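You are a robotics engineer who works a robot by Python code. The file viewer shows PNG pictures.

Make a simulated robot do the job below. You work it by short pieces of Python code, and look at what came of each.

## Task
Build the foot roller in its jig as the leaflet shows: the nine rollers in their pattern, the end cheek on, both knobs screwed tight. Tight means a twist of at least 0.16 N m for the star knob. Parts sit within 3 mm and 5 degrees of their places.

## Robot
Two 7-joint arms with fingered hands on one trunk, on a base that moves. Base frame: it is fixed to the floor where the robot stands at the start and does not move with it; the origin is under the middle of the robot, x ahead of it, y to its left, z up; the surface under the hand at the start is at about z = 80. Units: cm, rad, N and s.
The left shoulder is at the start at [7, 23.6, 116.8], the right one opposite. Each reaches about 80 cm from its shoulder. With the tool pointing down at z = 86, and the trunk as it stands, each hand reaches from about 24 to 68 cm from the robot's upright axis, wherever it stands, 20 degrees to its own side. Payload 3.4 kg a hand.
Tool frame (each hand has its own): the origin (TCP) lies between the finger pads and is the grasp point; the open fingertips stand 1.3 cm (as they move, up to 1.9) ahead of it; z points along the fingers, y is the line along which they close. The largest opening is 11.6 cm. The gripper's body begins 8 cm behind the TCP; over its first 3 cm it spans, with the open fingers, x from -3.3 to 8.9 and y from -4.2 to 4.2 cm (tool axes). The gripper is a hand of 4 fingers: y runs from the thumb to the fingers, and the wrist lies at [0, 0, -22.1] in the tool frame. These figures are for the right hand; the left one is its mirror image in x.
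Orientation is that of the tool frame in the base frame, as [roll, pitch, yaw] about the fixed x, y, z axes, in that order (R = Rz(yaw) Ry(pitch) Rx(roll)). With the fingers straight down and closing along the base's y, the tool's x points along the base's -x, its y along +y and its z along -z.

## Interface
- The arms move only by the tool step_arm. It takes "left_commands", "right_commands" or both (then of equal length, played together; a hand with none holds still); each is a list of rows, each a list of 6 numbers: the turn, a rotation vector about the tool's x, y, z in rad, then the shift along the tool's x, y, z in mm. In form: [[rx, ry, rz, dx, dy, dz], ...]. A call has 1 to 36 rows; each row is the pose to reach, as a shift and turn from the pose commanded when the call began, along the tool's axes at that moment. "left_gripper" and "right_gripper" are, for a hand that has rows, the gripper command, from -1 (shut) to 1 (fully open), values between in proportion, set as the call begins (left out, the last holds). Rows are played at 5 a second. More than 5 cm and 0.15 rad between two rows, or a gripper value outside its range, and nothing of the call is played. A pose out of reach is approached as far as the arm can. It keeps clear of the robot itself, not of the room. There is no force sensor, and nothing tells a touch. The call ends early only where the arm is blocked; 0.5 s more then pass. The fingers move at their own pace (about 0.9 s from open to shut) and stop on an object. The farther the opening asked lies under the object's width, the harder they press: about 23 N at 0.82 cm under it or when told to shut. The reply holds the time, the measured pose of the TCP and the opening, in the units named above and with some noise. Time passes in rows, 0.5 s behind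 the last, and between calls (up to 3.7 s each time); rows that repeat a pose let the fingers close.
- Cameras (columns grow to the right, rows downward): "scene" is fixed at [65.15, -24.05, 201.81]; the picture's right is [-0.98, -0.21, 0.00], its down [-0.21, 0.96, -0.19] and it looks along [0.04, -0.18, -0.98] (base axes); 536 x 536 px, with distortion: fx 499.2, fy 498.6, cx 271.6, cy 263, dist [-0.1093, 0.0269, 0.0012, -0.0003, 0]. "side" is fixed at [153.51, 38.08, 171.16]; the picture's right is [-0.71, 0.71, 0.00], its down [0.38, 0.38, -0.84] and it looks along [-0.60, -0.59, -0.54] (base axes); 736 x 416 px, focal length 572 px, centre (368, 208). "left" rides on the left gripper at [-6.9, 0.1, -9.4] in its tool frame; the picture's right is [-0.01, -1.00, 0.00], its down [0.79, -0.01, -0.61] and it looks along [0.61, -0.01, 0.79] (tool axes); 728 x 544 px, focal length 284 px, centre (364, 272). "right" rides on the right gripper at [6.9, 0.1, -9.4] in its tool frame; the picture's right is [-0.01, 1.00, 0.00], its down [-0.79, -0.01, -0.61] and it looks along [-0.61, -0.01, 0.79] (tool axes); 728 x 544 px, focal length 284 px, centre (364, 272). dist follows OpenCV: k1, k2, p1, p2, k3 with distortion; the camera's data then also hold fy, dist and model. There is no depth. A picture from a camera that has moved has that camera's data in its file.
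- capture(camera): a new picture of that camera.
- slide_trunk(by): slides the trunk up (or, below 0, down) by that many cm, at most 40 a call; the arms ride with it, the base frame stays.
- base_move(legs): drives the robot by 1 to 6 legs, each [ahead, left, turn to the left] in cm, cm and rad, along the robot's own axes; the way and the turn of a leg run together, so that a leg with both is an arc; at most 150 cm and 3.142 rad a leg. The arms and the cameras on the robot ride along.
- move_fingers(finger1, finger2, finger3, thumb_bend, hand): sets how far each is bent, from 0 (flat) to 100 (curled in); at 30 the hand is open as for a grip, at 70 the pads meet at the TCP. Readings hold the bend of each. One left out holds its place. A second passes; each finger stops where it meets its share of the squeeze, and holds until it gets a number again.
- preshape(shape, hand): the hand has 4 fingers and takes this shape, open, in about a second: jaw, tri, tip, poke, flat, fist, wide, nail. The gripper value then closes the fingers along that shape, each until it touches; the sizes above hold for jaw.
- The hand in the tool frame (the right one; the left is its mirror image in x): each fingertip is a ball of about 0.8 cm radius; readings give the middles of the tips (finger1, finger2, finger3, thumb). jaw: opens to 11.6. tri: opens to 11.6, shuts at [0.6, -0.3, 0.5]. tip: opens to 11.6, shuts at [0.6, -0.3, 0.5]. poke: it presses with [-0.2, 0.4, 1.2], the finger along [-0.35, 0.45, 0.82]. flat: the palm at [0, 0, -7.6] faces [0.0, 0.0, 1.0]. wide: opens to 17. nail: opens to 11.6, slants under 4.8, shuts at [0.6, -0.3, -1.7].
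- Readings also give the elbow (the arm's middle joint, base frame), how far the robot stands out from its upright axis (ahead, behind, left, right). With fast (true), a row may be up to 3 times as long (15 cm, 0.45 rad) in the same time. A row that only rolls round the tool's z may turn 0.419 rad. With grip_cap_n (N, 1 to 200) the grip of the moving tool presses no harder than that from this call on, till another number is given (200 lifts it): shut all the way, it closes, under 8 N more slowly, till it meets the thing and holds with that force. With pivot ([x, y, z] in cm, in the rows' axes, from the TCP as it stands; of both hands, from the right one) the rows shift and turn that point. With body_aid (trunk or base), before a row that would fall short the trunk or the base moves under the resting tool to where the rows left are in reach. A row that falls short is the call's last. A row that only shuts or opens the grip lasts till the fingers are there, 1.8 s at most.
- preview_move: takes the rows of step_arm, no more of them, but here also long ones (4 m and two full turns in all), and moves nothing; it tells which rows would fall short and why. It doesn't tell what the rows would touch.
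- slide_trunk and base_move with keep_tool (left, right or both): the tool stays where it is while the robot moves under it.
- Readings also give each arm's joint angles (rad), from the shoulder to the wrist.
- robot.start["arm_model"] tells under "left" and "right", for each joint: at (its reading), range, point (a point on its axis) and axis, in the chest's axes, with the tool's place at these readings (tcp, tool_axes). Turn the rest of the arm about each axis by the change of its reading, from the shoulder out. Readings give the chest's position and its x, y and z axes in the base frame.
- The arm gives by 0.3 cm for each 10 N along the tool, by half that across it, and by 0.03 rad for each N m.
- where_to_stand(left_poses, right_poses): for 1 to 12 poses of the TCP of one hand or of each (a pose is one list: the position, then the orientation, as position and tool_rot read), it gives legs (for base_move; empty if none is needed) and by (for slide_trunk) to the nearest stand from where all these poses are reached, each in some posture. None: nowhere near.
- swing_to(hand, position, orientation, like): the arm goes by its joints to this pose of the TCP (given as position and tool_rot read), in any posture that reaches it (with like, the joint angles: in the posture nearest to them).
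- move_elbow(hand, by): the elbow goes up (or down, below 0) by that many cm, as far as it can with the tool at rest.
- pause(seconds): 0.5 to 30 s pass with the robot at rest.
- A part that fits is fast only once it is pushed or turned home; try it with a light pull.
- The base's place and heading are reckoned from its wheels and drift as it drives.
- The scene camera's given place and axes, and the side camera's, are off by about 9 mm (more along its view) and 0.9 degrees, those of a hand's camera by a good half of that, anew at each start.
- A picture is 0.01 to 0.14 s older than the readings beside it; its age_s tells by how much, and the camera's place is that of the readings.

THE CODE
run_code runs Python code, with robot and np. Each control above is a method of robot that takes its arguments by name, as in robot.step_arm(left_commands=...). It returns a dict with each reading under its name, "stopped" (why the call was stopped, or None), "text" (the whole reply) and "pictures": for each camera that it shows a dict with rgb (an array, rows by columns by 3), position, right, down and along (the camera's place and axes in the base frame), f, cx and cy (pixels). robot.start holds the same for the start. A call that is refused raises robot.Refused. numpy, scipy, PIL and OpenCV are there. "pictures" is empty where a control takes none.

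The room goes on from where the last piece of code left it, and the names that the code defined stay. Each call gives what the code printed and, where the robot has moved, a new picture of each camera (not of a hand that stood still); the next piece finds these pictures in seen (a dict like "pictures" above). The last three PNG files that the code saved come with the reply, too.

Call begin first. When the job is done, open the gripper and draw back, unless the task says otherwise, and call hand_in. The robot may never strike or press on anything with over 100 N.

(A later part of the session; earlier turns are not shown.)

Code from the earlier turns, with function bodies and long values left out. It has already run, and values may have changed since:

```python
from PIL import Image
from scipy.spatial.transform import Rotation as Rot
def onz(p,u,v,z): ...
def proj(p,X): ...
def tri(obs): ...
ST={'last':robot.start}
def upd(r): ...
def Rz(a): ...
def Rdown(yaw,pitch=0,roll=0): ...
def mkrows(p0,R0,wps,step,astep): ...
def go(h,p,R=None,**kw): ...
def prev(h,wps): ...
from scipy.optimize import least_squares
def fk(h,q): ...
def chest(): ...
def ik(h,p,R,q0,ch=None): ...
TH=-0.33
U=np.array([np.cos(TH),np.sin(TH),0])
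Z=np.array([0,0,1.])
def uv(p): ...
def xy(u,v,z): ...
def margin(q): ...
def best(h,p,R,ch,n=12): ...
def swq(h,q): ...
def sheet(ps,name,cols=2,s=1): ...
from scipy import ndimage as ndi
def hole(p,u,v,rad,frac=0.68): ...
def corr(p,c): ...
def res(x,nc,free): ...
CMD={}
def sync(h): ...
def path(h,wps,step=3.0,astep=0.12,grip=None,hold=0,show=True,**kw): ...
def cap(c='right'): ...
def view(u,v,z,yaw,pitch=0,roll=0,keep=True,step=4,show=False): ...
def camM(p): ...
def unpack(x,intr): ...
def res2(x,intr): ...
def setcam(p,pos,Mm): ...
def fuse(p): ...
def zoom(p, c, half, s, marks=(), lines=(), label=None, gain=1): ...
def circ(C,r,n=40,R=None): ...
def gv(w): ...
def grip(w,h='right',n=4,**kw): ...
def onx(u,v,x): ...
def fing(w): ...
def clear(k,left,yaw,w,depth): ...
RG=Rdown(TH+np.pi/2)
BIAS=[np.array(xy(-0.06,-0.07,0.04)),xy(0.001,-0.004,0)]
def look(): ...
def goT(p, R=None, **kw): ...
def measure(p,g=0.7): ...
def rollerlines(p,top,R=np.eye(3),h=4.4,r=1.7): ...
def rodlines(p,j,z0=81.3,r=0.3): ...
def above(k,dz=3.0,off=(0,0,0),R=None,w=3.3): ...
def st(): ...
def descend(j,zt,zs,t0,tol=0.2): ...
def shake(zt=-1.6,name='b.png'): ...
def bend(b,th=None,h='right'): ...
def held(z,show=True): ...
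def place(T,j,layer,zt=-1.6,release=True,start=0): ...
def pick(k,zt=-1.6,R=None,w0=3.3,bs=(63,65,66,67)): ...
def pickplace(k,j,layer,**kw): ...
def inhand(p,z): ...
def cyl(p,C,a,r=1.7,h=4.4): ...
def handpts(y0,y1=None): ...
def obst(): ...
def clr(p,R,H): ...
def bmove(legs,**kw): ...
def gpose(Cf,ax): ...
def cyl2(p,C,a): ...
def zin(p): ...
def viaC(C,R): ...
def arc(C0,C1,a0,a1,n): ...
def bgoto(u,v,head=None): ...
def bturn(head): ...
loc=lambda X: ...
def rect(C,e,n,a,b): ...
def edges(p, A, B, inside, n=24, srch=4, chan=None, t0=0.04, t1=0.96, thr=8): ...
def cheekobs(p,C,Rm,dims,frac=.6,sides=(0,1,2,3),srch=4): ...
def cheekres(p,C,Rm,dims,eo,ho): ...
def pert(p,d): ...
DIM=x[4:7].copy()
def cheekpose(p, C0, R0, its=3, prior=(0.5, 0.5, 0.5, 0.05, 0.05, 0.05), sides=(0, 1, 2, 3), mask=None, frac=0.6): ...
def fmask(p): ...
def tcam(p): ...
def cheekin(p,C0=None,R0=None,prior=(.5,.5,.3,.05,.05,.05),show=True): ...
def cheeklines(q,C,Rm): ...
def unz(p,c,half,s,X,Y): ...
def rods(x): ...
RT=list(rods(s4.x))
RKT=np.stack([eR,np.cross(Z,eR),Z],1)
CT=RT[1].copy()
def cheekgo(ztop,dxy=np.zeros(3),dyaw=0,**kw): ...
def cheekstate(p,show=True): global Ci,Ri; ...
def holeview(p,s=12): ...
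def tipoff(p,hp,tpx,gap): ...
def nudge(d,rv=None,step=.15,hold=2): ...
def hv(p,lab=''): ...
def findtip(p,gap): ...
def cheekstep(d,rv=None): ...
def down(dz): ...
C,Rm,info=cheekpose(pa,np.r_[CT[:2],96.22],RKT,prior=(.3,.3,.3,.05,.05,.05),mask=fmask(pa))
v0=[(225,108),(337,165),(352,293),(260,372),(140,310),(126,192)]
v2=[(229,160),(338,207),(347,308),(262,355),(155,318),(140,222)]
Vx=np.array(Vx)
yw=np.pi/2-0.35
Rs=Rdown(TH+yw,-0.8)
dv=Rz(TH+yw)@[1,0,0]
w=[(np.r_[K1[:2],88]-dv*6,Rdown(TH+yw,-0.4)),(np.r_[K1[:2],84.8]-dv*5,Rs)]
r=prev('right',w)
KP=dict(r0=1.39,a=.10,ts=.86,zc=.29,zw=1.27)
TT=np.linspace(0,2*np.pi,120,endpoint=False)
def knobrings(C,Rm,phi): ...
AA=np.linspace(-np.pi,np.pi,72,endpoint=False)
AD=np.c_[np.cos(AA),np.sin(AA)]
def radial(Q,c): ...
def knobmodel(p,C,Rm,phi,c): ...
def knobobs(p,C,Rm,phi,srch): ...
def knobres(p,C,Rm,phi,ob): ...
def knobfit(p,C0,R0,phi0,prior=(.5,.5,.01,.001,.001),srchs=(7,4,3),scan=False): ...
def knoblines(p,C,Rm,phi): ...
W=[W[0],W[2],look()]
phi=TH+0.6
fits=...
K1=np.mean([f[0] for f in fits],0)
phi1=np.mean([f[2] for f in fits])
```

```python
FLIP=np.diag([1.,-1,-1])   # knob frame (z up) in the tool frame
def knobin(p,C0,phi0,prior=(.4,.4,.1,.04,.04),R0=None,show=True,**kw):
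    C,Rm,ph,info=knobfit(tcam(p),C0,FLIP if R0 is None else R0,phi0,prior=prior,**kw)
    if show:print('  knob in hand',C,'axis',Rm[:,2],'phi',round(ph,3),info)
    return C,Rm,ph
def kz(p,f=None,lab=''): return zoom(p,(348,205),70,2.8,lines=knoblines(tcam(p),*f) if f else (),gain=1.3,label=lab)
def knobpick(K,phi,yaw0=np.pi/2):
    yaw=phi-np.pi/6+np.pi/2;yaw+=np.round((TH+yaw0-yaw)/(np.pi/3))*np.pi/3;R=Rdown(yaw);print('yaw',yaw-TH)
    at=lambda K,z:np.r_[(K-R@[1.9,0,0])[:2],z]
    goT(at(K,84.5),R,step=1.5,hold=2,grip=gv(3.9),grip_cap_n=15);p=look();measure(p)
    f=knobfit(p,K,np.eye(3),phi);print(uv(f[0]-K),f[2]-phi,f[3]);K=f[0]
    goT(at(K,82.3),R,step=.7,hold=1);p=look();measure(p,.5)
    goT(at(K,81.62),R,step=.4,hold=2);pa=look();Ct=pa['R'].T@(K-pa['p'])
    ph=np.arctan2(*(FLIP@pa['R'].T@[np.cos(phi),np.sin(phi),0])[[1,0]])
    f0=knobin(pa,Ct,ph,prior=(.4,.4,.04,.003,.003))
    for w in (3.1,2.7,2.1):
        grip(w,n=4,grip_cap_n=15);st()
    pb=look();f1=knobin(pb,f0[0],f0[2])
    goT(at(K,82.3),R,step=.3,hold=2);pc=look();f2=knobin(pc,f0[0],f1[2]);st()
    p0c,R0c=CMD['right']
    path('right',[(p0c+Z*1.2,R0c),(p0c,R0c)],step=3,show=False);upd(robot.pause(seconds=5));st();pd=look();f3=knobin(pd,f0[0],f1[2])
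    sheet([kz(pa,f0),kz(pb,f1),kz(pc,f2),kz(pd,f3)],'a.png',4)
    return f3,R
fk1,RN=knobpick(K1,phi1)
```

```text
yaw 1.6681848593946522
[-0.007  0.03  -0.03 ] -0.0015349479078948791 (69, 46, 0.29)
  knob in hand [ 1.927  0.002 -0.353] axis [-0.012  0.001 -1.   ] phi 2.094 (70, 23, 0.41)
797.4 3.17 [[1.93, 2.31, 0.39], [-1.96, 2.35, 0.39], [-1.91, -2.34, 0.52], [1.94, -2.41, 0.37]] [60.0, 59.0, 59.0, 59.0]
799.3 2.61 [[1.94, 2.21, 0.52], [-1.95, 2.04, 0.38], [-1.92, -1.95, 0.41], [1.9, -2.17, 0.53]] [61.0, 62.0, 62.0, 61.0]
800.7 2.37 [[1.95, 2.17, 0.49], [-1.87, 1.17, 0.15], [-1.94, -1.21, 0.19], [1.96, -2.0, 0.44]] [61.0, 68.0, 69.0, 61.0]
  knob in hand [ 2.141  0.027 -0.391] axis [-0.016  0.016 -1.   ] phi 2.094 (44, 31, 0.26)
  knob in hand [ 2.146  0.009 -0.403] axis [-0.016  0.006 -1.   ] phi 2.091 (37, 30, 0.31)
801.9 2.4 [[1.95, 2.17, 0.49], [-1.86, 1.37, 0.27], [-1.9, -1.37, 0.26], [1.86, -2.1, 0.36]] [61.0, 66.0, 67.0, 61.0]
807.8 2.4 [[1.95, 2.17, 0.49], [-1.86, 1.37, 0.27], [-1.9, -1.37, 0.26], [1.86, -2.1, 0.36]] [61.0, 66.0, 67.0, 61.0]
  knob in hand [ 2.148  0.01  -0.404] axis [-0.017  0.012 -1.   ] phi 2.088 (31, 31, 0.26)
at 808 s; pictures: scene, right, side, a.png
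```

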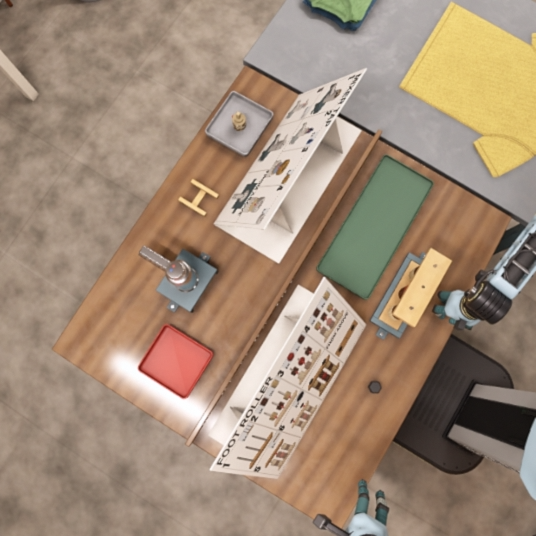

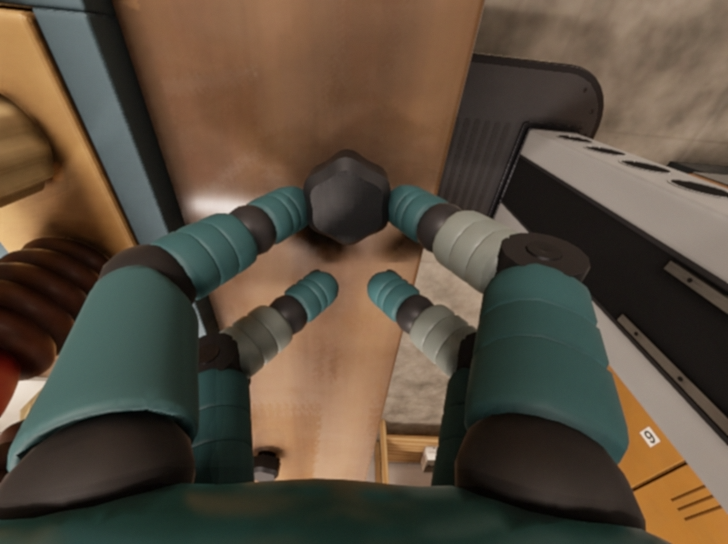

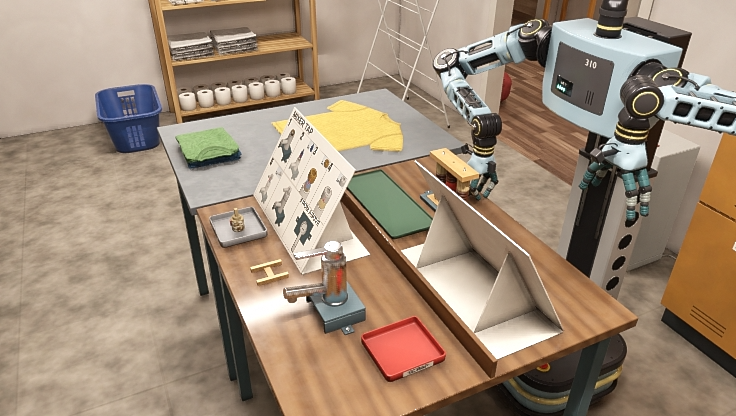

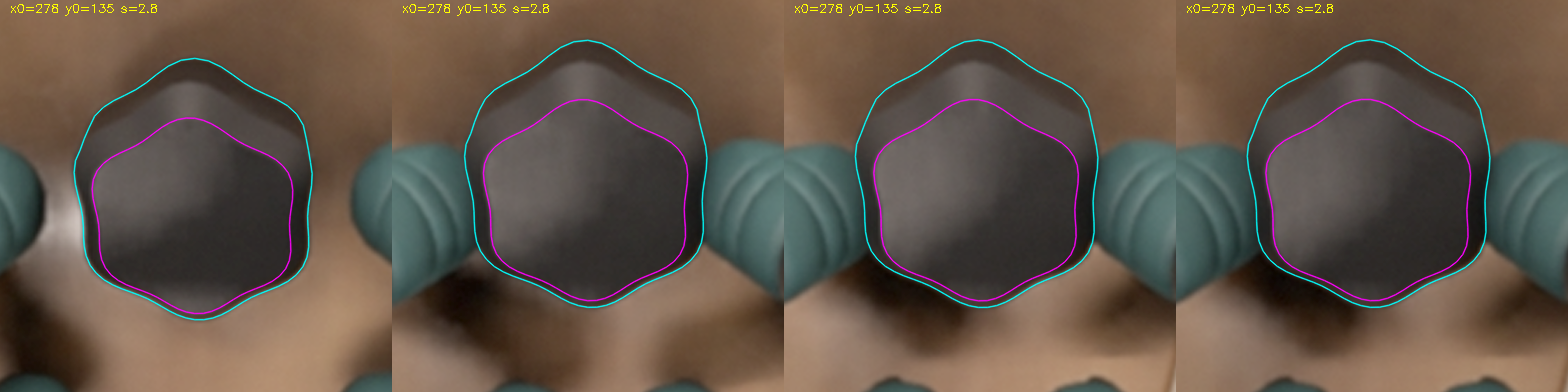

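```python
Kc,Kr,Kph=fk1
def kb(): return Kc-Kr[:,2]*1.88     # knob's underside centre in the tool frame
p0c,_=CMD['right']
goT(np.r_[(p0c+BIAS[0])[:2],90],RN,step=1.5);goT(np.r_[(p0c+BIAS[0])[:2],101],RN,step=1.5);Kc,Kr,Kph=knobin(look(),Kc,Kph,R0=Kr,prior=(.2,.2,.03,.02,.02))
CH=[C.copy() if False else np.r_[CT[:2],96.22],RKT.copy()]
def wmask(p):
    def m(o):
        q=o[2]+o[3]*3;c2=p['rgb'][int(q[1]),int(q[0])].astype(int);q=o[2]-o[3]*4;c=p['rgb'][int(q[1]),int(q[0])].astype(int)
        return c2[0]>c2[2]+30 and c2[0]>110 and not(c[1]>c[0]+6 and c[2]>c[0]+6 and c[0]<60)
    return m
def cheekw(p,prior=(.15,.15,.03,.0015,.0015,.01),show=True):
    d=np.zeros(6);C0,R0=CH
    for it in range(3):
        C=C0+d[:3];Rm=Rot.from_rotvec(d[3:]).as_matrix()@R0
        eo,_=cheekobs(p,C,Rm,DIM,srch=(7,3.5,2.5)[it]);m=wmask(p);eo=[o for o in eo if m(o)]
        s_=least_squares(lambda d:np.r_[cheekres(p,C0+d[:3],Rot.from_rotvec(d[3:]).as_matrix()@R0,DIM,eo,[]),d/np.array(prior)],d,loss='cauchy',x_scale='jac');d=s_.x
    if show:print('  cheek',uv(d[:3]),uv(d[3:]),np.bincount([o[0] for o in eo],minlength=4),round(float(np.median(np.abs(s_.fun))),2))
    return C0+d[:3],Rot.from_rotvec(d[3:]).as_matrix()@R0
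W=[];ims=[]
for j,dv_,z in [(0,5.5,100.5),(0,4.8,99.8),(2,5.5,100.5),(2,4.8,99.8),(1,3,103)]:
    goT(np.r_[RT[j][:2],z]+xy(0.5,dv_,0),RG,step=1.5,hold=2);p=look();measure(p);p['ck']=cheekw(p);p['j']=j;W.append(p)
    if j!=1: ims.append(zoom(p,proj(p,RT[j])[0],20,9,lines=[proj(p,circ(RT[j],.19))],gain=1.3))
sheet(ims,'a.png',4);sheet([zoom(p,(350,240),(170,240),1.1,lines=cheeklines(p,*p['ck'])) for p in W[::2]],'b.png',3)
```

```text
knob in hand [ 2.167  0.001 -0.389] axis [-0.008  0.014 -1.   ] phi 2.084 (51, 46, 0.29)
  cheek [ 0.087  0.105 -0.08 ] [ 0.     0.    -0.005] [ 0 14  9 13] 0.14
  cheek [ 0.023  0.085 -0.029] [ 0.     0.    -0.005] [ 0 14 10 14] 0.13
  cheek [ 0.132  0.011 -0.028] [-0.     0.    -0.004] [0 3 4 7] 0.26
  cheek [ 0.057 -0.026 -0.063] [-0.     0.    -0.004] [0 2 3 7] 0.16
  cheek [0.079 0.068 0.037] [-0.     0.    -0.004] [ 0 15 10 12] 0.16
at 821 s; pictures: scene, right, side, a.png, b.png
```

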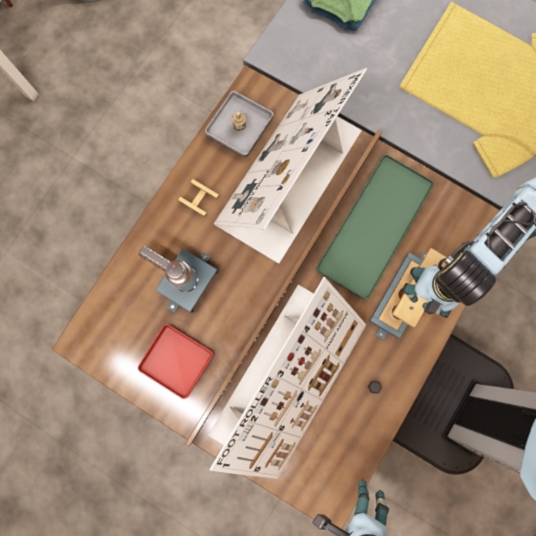

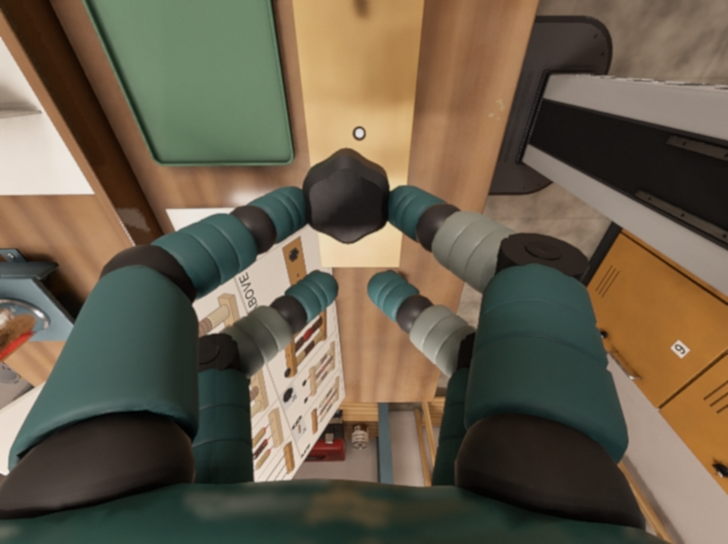

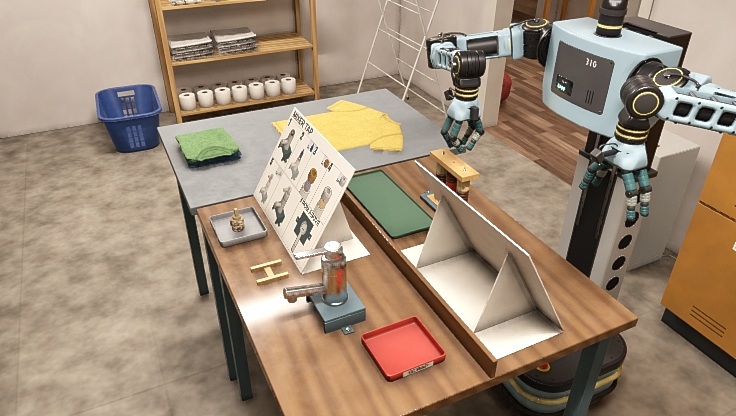

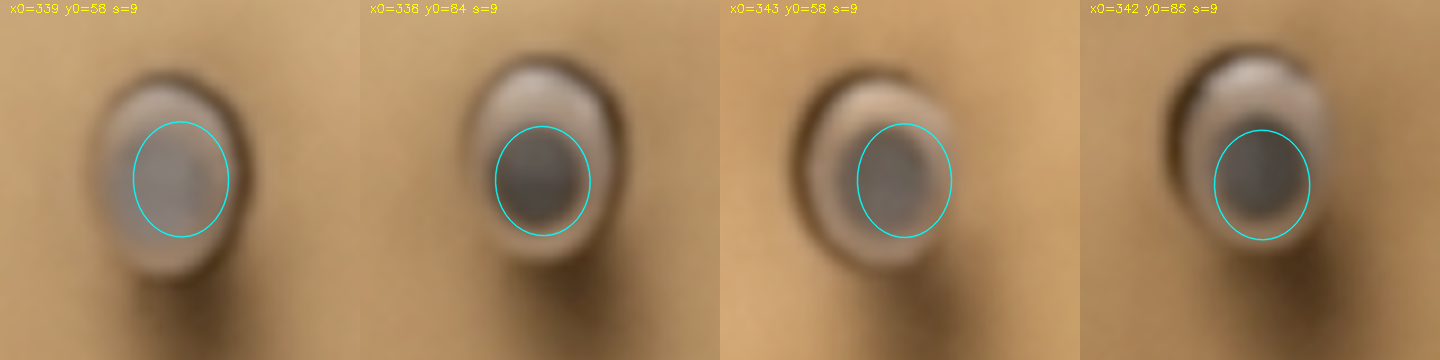

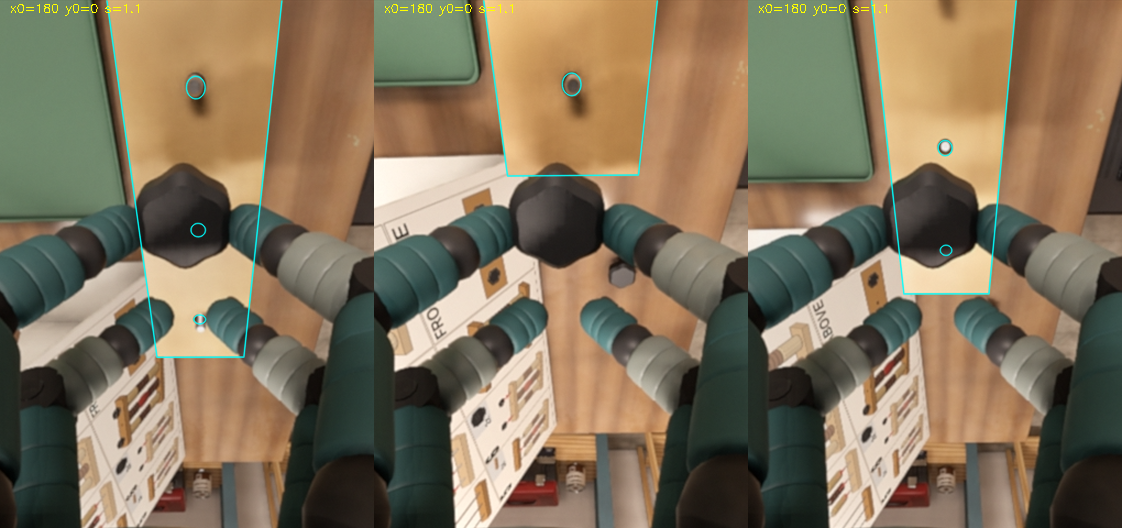

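```python
import inspect
print(Kc,Kr,Kph,kb())
print(RT,CH,DIM,BIAS)
print(ST['last']['text'])
```

```text
[ 2.167  0.001 -0.389] [[ 1.    -0.    -0.008]
 [-0.    -1.     0.014]
 [-0.008 -0.014 -1.   ]] 2.0838773193211155 [ 2.183 -0.025  1.491]
[array([ 34.916, -50.674,  97.126]), array([ 36.663, -45.533,  96.266]), array([ 38.41 , -40.391,  97.126])] [array([ 36.663, -45.533,  96.22 ]), array([[-0.322,  0.947,  0.   ],
       [-0.947, -0.322,  0.   ],
       [ 0.   ,  0.   ,  1.   ]])] [8.535 2.714 5.424] [array([-0.156, -0.002,  0.113]), array([-0.002,  0.   , -0.   ])]
clock: 820.6
left_position: [44.75, 1.78, 108.95]
left_tool_rot: [-3.138, 0.005, 2.811]
left_grip_width: 11.57
left_shape: jaw
left_bend: [30.0, 30.0, 30.0, 30.0]
left_fingertips: [[-1.91, 6.54, 0.55], [1.87, 6.53, 0.55], [1.78, -6.59, 0.49], [-1.87, -6.62, 0.56]]
left_joint angles: [1.016, 1.7, -0.759, 2.26, -1.353, 1.719, -0.965]
left_elbow: [23.87, 24.25, 126.21]
right_position: [38.0, -42.81, 103.25]
right_tool_rot: [3.137, -0.002, -1.896]
right_grip_width: 2.41
right_shape: jaw
right_bend: [62.0, 66.0, 67.0, 61.0]
right_fingertips: [[1.98, 1.92, 0.38], [-1.86, 1.37, 0.27], [-1.9, -1.37, 0.26], [1.86, -2.1, 0.36]]
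right_joint angles: [1.372, 0.571, -1.295, 1.927, 1.471, -1.787, -1.827]
right_elbow: [19.11, -65.98, 119.12]
right joints allow a turn about the tool's z of: [4.887, -1.047]
trunk travel left (down, up): [-73.7, 20.3]
robot x, y, heading: [1.59, -22.15, -0.333]
stands out: [47.3, 26.3, 57.8, 42.5]
chest position: [1.59, -21.71, 123.25]
chest axes: [[0.9456, -0.3252, -0.0021], [0.3252, 0.9456, -0.0009], [0.0023, 0.0002, 1.0]]
at 821 s; pictures: none, as the robot has not moved
```

```python
p=look();measure(p);ck=cheekw(p);f=knobin(p,Kc,Kph,R0=Kr)
print(uv(p['p']),uv(p['p']+p['R']@kb()))
Image.fromarray(zoom(p,(364,272),(364,272),1.5,marks=[proj(p,np.array(RT))],lines=list(knoblines(tcam(p),*f)),gain=1.2)).save('a.png')
```

```text
cheek [0.079 0.067 0.037] [-0.     0.    -0.004] [ 0 15 10 12] 0.16
  knob in hand [ 2.195 -0.016 -0.383] axis [-0.     0.011 -1.   ] phi 2.086 (55, 41, 0.38)
[ 49.847 -28.205 103.261] [ 49.88  -30.39  101.774]
at 821 s; pictures: a.png
```

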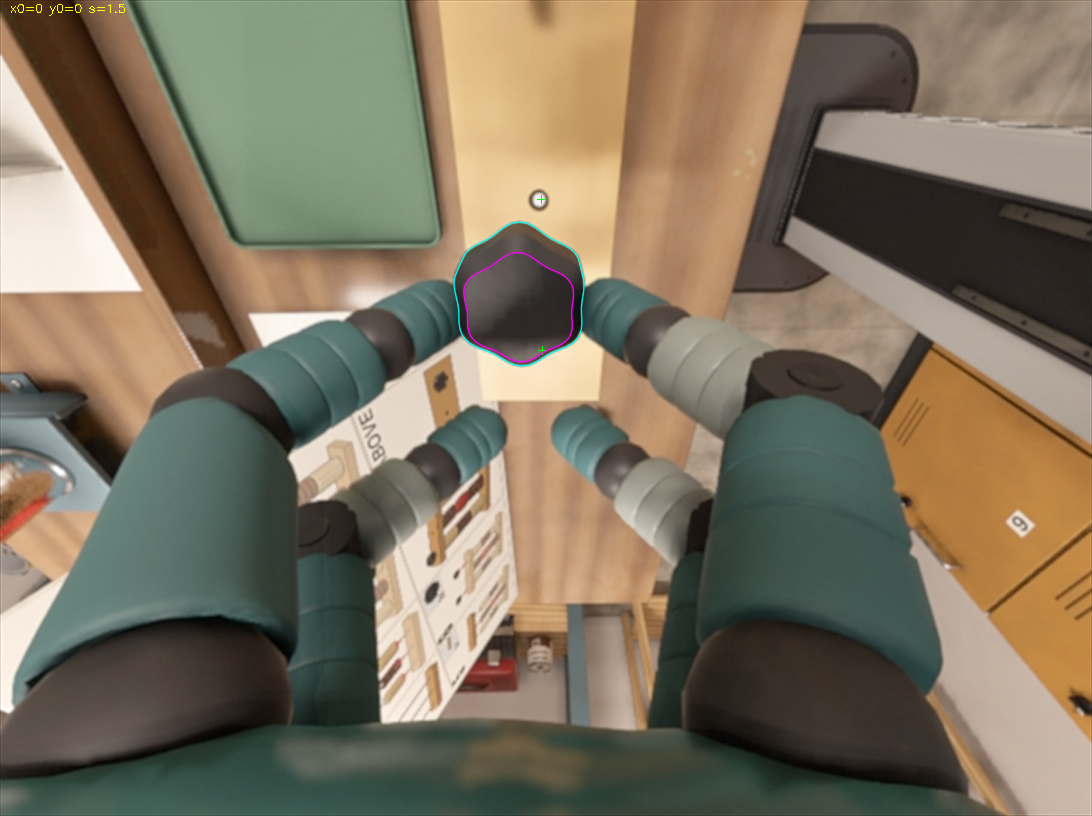

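```python
TL={}
for i,j,X,Y in [(0,0,160,180),(1,0,178,178),(2,2,165,178),(3,2,180,170)]:
    w=W[i];u_,v_=unz(w,proj(w,RT[j])[0],20,9,X,Y);C,Rm=w['ck']
    P=onz(w,u_,v_,C[2]+.9);TL.setdefault(j,[]).append(Rm.T@(P-C));print(i,j,TL[j][-1],uv(w['p']))
TL={j:np.mean(v,0) for j,v in TL.items()};print(TL)
Kc=(Kc+f[0])/2;Kr=Rot.from_matrix([Kr,f[1]]).mean().as_matrix()
def tipw(ck,j): return ck[0]+ck[1]@TL[j]
T0=tipw(ck,0);print(uv(T0))
goT(T0+Z*3-RG@kb(),step=1.5,hold=2);p=look();measure(p);ck=cheekw(p);f=knobin(p,Kc,Kph,R0=Kr)
print(uv(p['p']+p['R']@kb()-tipw(ck,0)))
Image.fromarray(zoom(p,(364,200),(200,190),2.5,marks=[proj(p,tipw(ck,0))],lines=list(knoblines(tcam(p),*f))+cheeklines(p,*ck),gain=1.2)).save('a.png')
```

```text
0 0 [5.53  0.022 0.901] [ 49.866 -31.096 100.387]
1 0 [5.522 0.02  0.901] [ 49.851 -31.837  99.856]
2 2 [-5.41  -0.074  0.901] [ 49.999 -20.236 100.508]
3 2 [-5.412 -0.072  0.901] [ 49.948 -21.02   99.77 ]
{0: array([5.526, 0.021, 0.901]), 2: array([-5.411, -0.073,  0.901])}
[ 49.53  -36.654  97.159]
  cheek [ 0.075 -0.063  0.075] [ 0.01   0.003 -0.003] [ 7 13 10 14] 0.22
  knob in hand [ 2.208 -0.015 -0.394] axis [ 0.005  0.013 -1.   ] phi 2.084 (55, 41, 0.3)
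[0.038 0.134 2.937]
at 822 s; pictures: scene, right, side, a.png
```

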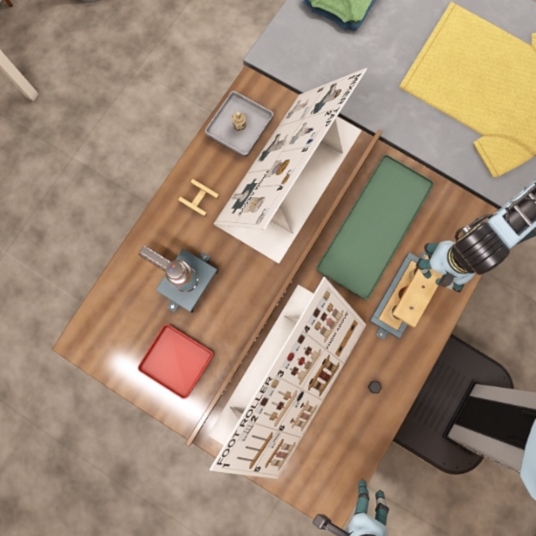

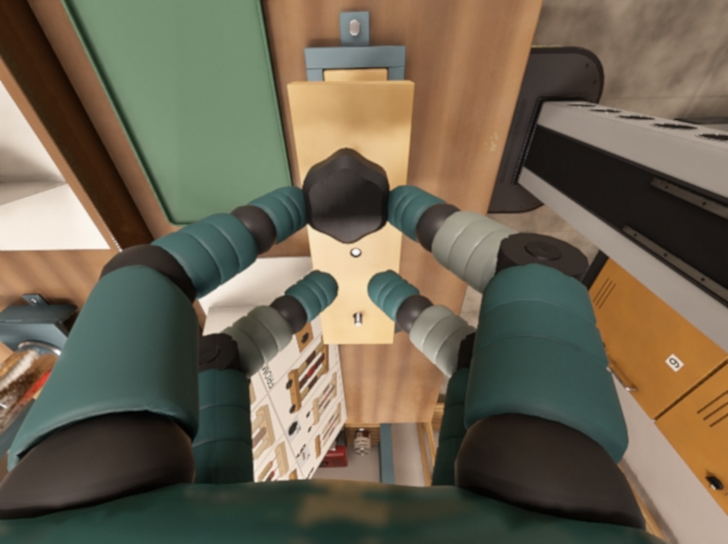

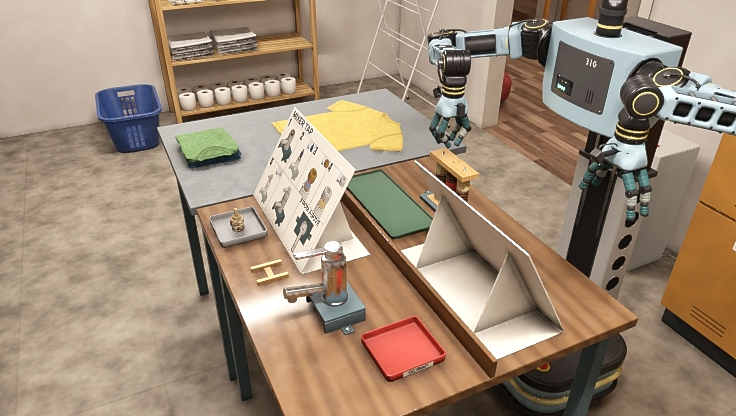

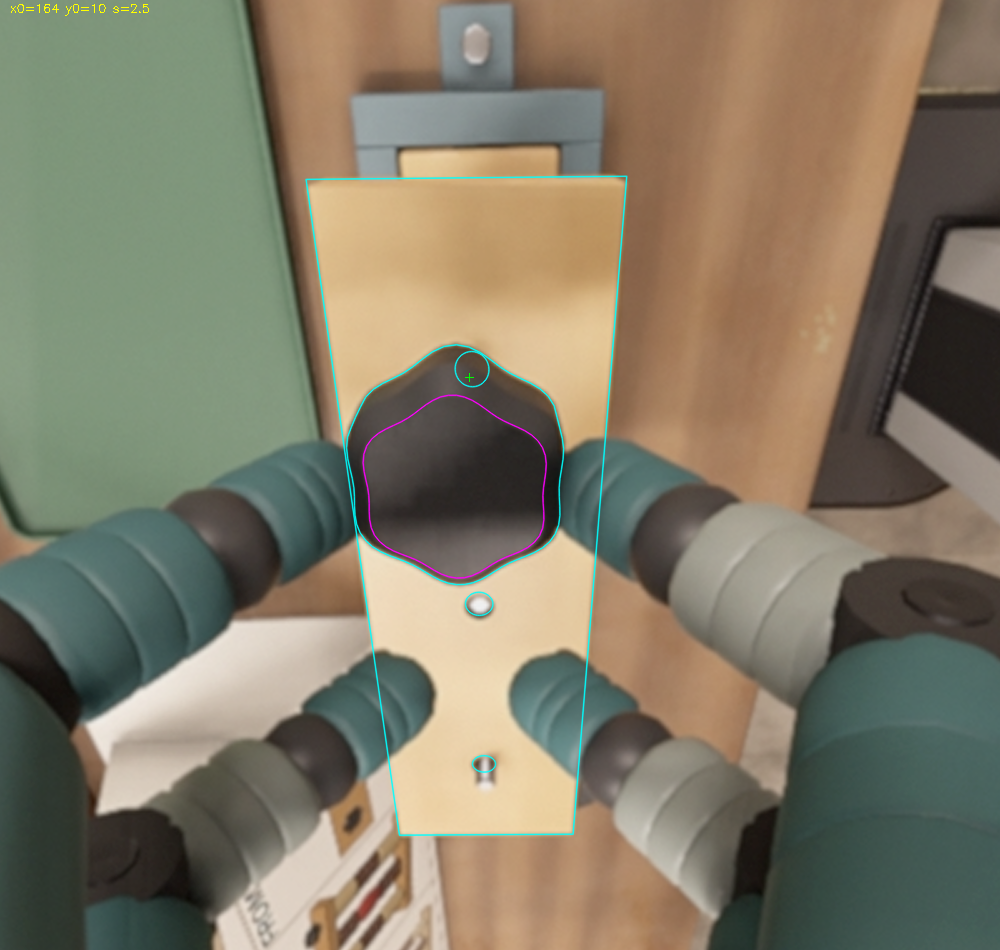

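```python
TL[0]=np.array([5.49,0.02,.9])
def krel(j,n=1,show=True):
    # knob underside relative to the rod tip, in table axes
    es=[]
    for _ in range(n):
        p=look();measure(p,.5);ck=cheekw(p,show=False);p['ck']=ck
        f=knobin(p,Kc,Kph,R0=Kr,show=False);p['kf']=f
        kbt=f[0]-Kr[:,2]*1.88
        es.append(p['p']+p['R']@kbt-tipw(ck,j))
    e=np.mean(es,0)
    if show:print('rel',uv(e),'| inhand',f[0],f[1][:,2],round(f[2],3),'| tcp',uv(p['p']),'cmd',uv(p['cp']),'ck',uv(ck[0]-CH[0]))
    return e,p
e,p=krel(0)
nudge(-e+Z*1.0,step=.7);e,p=krel(0)
nudge(-e+Z*.35,step=.3);e,p=krel(0)
```

```text
rel [0.045 0.073 2.945] | inhand [ 2.206 -0.014 -0.394] [ 0.003  0.014 -1.   ] 2.081 | tcp [ 49.55  -34.471 101.574] cmd [ 49.665 -34.411 101.486] ck [ 0.076 -0.063  0.078]
rel [ 0.022 -0.042  0.975] | inhand [ 2.214 -0.014 -0.411] [ 0.001  0.015 -1.   ] 2.084 | tcp [ 49.508 -34.533  99.623] cmd [ 49.62  -34.483  99.54 ] ck [ 0.064 -0.017  0.093]
rel [0.024 0.028 0.362] | inhand [ 2.222 -0.014 -0.431] [ 0.003  0.018 -1.   ] 2.081 | tcp [ 49.501 -34.614  98.834] cmd [ 49.598 -34.442  98.916] ck [ 0.064 -0.175 -0.058]
at 825 s; pictures: scene, right, side
```

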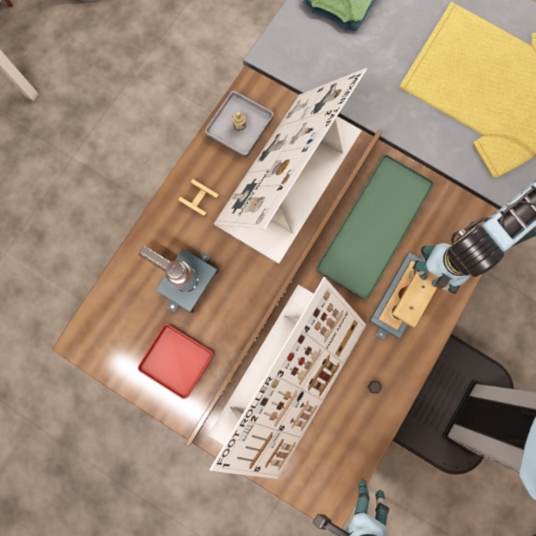

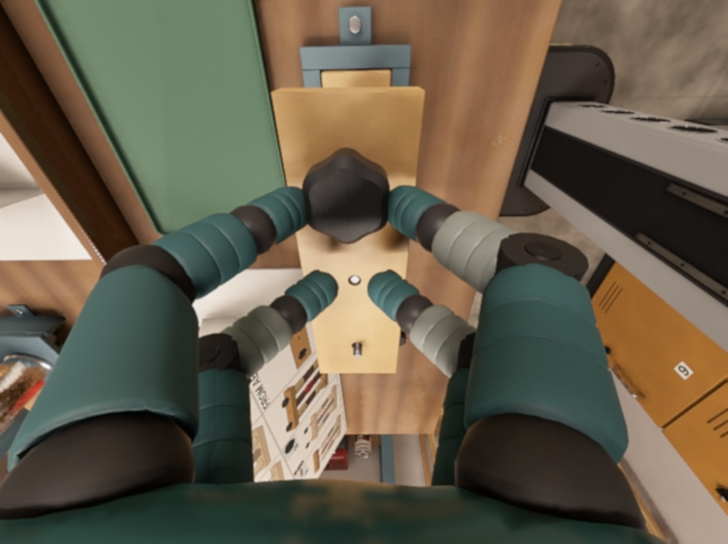

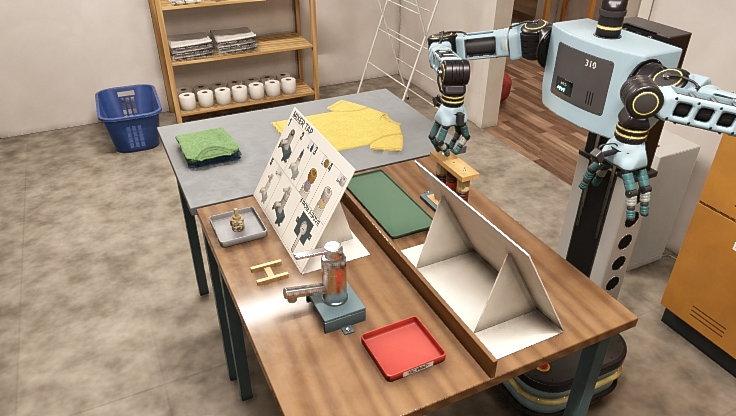

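```python
nudge(-e*[1,1,0]-Z*.3,step=.15);e,p=krel(0);st()
nudge(-Z*.2,step=.1);e,p=krel(0);st()
Image.fromarray(zoom(p,(348,205),120,3.5,lines=list(knoblines(tcam(p),*p['kf']))+cheeklines(p,*p['ck']),gain=1.2)).save('a.png')
```

```text
rel [-0.027 -0.01   0.136] | inhand [ 2.223 -0.014 -0.434] [ 0.003  0.02  -1.   ] 2.082 | tcp [ 49.421 -34.556  98.68 ] cmd [ 49.574 -34.47   98.616] ck [ 0.035 -0.075  0.038]
825.6 2.41 [[1.98, 1.92, 0.38], [-1.86, 1.37, 0.27], [-1.9, -1.37, 0.26], [1.86, -2.1, 0.36]] [62.0, 66.0, 67.0, 61.0]
rel [-0.04   0.074 -0.102] | inhand [ 2.227 -0.013 -0.44 ] [ 0.004  0.022 -1.   ] 2.081 | tcp [ 49.437 -34.391  98.55 ] cmd [ 49.574 -34.47   98.416] ck [ 0.056 -0.001  0.133]
826.5 2.41 [[1.98, 1.92, 0.38], [-1.86, 1.37, 0.27], [-1.9, -1.37, 0.26], [1.86, -2.1, 0.36]] [62.0, 66.0, 67.0, 61.0]
at 827 s; pictures: scene, right, side, a.png
```

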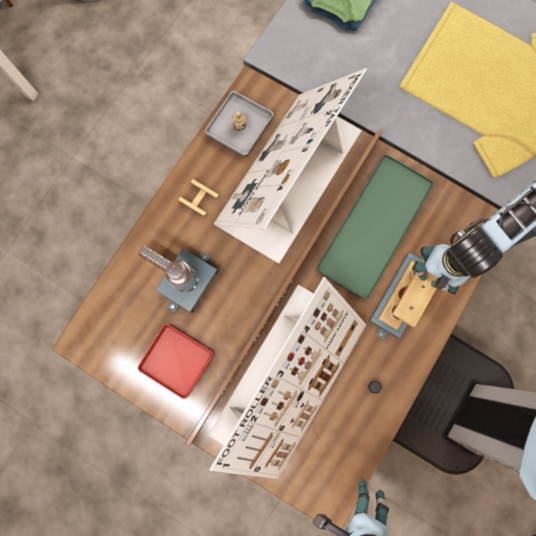

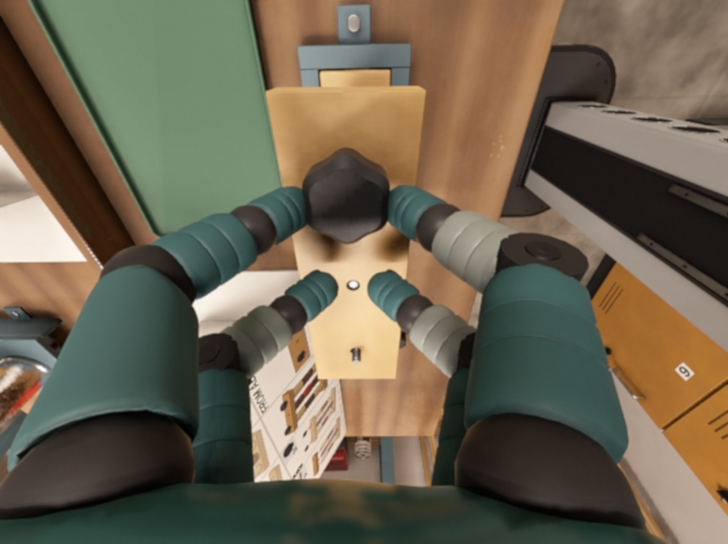

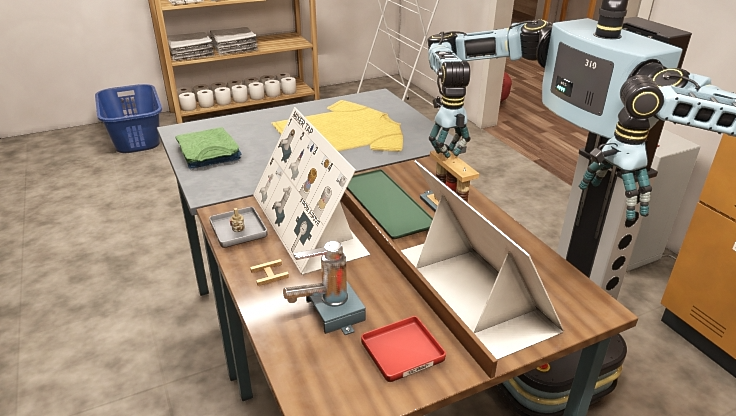

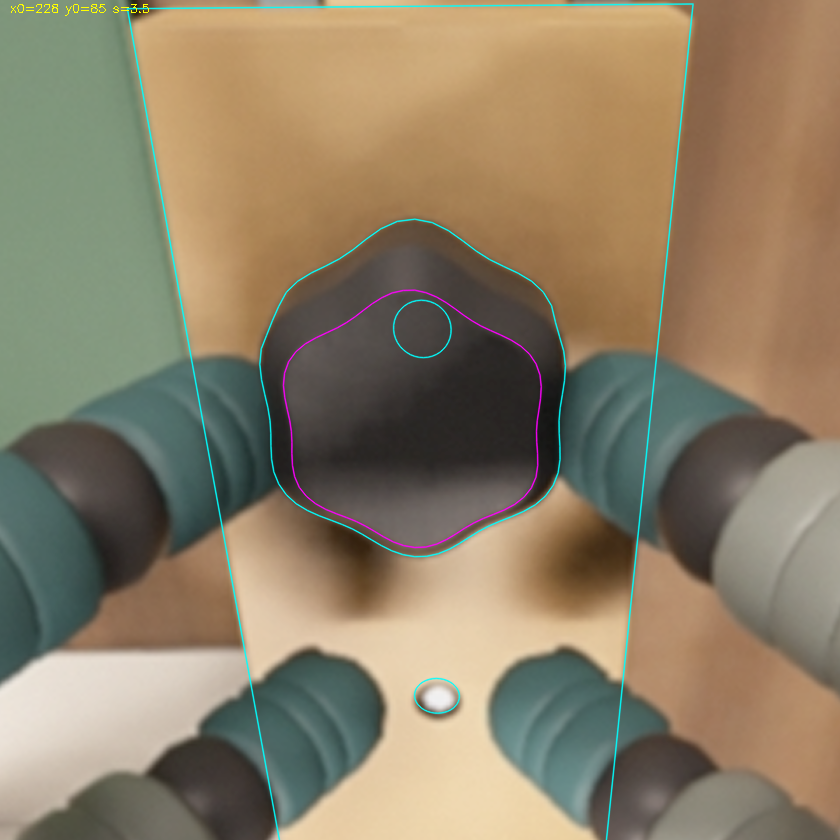

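```python
nudge(xy(.03,-.04,-.15),step=.1);e,p=krel(0);st()
```

```text
rel [-0.012  0.017 -0.235] | inhand [ 2.253 -0.03  -0.453] [ 0.079  0.025 -0.997] 2.086 | tcp [ 49.439 -34.483  98.277] cmd [ 49.604 -34.51   98.266] ck [ 0.048 -0.064  0.005]
827.9 2.4 [[1.92, 1.94, 0.39], [-1.9, 1.06, 0.27], [-1.92, -1.18, 0.19], [1.8, -1.95, 0.4]] [62.0, 69.0, 69.0, 61.0]
at 828 s; pictures: scene, side
```

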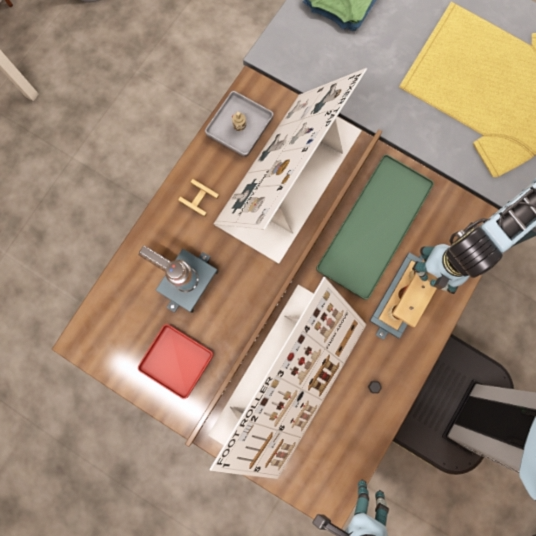

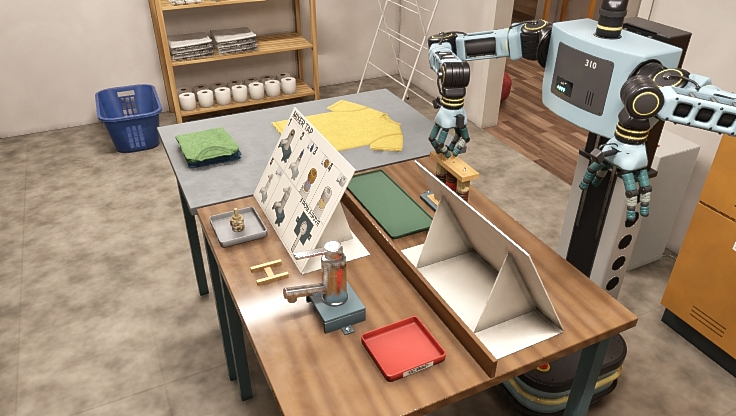

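```python
p1=p
e,p=krel(0);st()
Image.fromarray(np.hstack([zoom(p,(348,205),75,4,gain=1.5),zoom(p,(348,205),75,4,lines=list(knoblines(tcam(p),*p['kf']))+cheeklines(p,*p['ck']),gain=1.5)])).save('a.png')
print(uv(p['p']+p['R']@(p['kf'][0]-p['kf'][1][:,2]*1.88)-tipw(p['ck'],0)))
```

```text
rel [-0.011  0.017 -0.235] | inhand [ 2.251 -0.03  -0.454] [ 0.077  0.026 -0.997] 2.087 | tcp [ 49.439 -34.483  98.277] cmd [ 49.604 -34.51   98.266] ck [ 0.047 -0.062  0.006]
827.9 2.4 [[1.92, 1.94, 0.39], [-1.9, 1.06, 0.27], [-1.92, -1.18, 0.19], [1.8, -1.95, 0.4]] [62.0, 69.0, 69.0, 61.0]
[ 0.014  0.17  -0.229]
at 828 s; pictures: a.png
```

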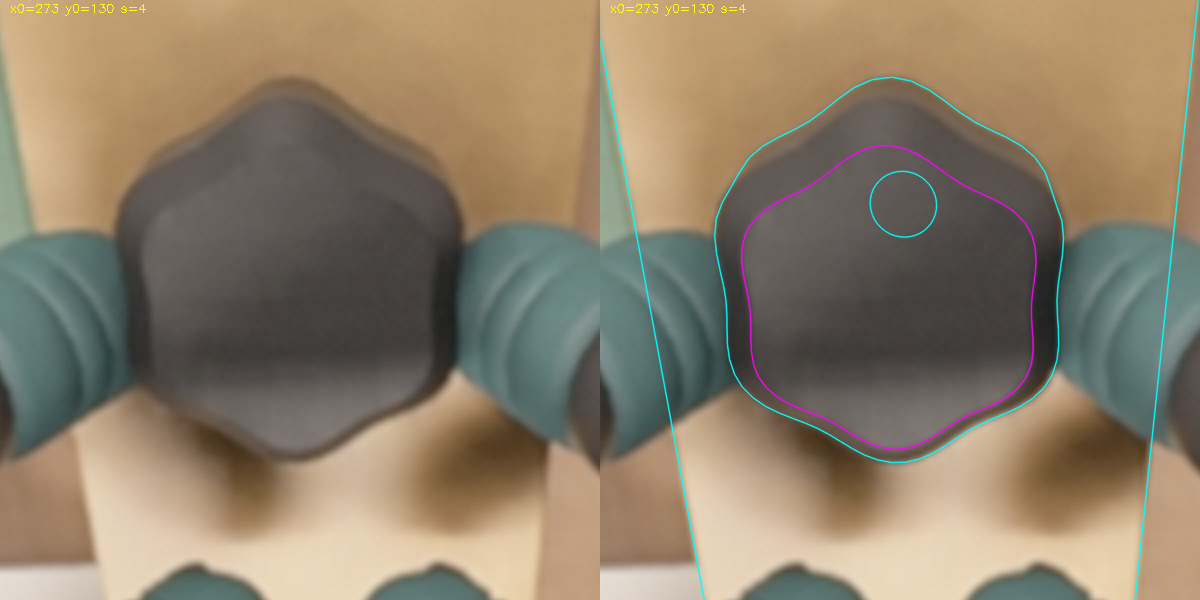

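```python
def yawrel(R=None):
    R=CMD['right'][1] if R is None else R
    y=np.arctan2(R[1,1],R[0,1])-np.pi/2-TH
    q7=ST['last']['right_joint angles'][6];g=-.26-q7
    return y+np.round((g-y)/(2*np.pi))*2*np.pi
def arc(A,da,dz=0,astep=.13,hold=1,**kw):
    p0,R0=CMD['right'];n=int(np.ceil(abs(da)/astep));wps=[]
    for k in range(1,n+1):
        Rk=Rz(da*k/n);wps.append((A+Rk@(p0-A)+Z*dz*k/n,Rk@R0))
    return path('right',wps,step=3,astep=.149,hold=hold,show=False,**kw)
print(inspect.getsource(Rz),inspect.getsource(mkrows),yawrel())
def kw_(p,j,show=True):
    # knob in hand and over the rod, any yaw
    ck=cheekw(p,show=False);p['ck']=ck
    f=knobin(p,KS['c'],KS['ph'],R0=FLIP,prior=(.4,.4,.2,.06,.06),show=False);p['kf']=f
    top=p['p']+p['R']@f[0];ax=p['R']@f[1][:,2];T=tipw(ck,j)
    if show:print('yaw',round(yawrel(),2),'top-tip',uv(top-T),'h',round(top[2]-ck[0][2]-1.88,3),'ax',uv(ax)[:2],'| in',f[0],f[1][:2,2],round(f[2],3),'| tcp-cmd',uv(p['p']-p['cp']),'ck',uv(ck[0]-CH[0]),round(Rot.from_matrix(ck[1]@CH[1].T).as_rotvec()[2],4))
    return top,T
KS={'c':Kc.copy(),'ph':Kph}
p0,R0=CMD['right'];A0=p0+R0@[2.18,-.02,0];A0[2]=0
arc(A0,-1.5,-.03);p=look();kw_(p,0);st()
Image.fromarray(zoom(p,(348,205),(200,190),2.5,lines=list(knoblines(tcam(p),*p['kf']))+cheeklines(p,*p['ck']),gain=1.2)).save('a.png')
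```

```text
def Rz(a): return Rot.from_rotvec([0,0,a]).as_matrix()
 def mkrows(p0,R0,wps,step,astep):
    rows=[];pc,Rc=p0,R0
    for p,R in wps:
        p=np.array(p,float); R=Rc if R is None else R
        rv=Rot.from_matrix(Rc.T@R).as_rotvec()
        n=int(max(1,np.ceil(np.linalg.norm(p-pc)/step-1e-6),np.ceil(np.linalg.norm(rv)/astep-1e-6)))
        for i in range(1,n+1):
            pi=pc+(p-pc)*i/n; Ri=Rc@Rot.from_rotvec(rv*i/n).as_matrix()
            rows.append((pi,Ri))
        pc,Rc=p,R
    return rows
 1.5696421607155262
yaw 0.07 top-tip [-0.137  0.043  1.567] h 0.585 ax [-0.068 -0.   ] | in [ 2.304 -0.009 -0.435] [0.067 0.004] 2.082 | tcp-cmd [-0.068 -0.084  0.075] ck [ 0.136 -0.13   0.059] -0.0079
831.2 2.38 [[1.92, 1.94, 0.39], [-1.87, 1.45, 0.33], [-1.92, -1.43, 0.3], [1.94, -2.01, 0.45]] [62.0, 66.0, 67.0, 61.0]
at 831 s; pictures: scene, right, side, a.png
```

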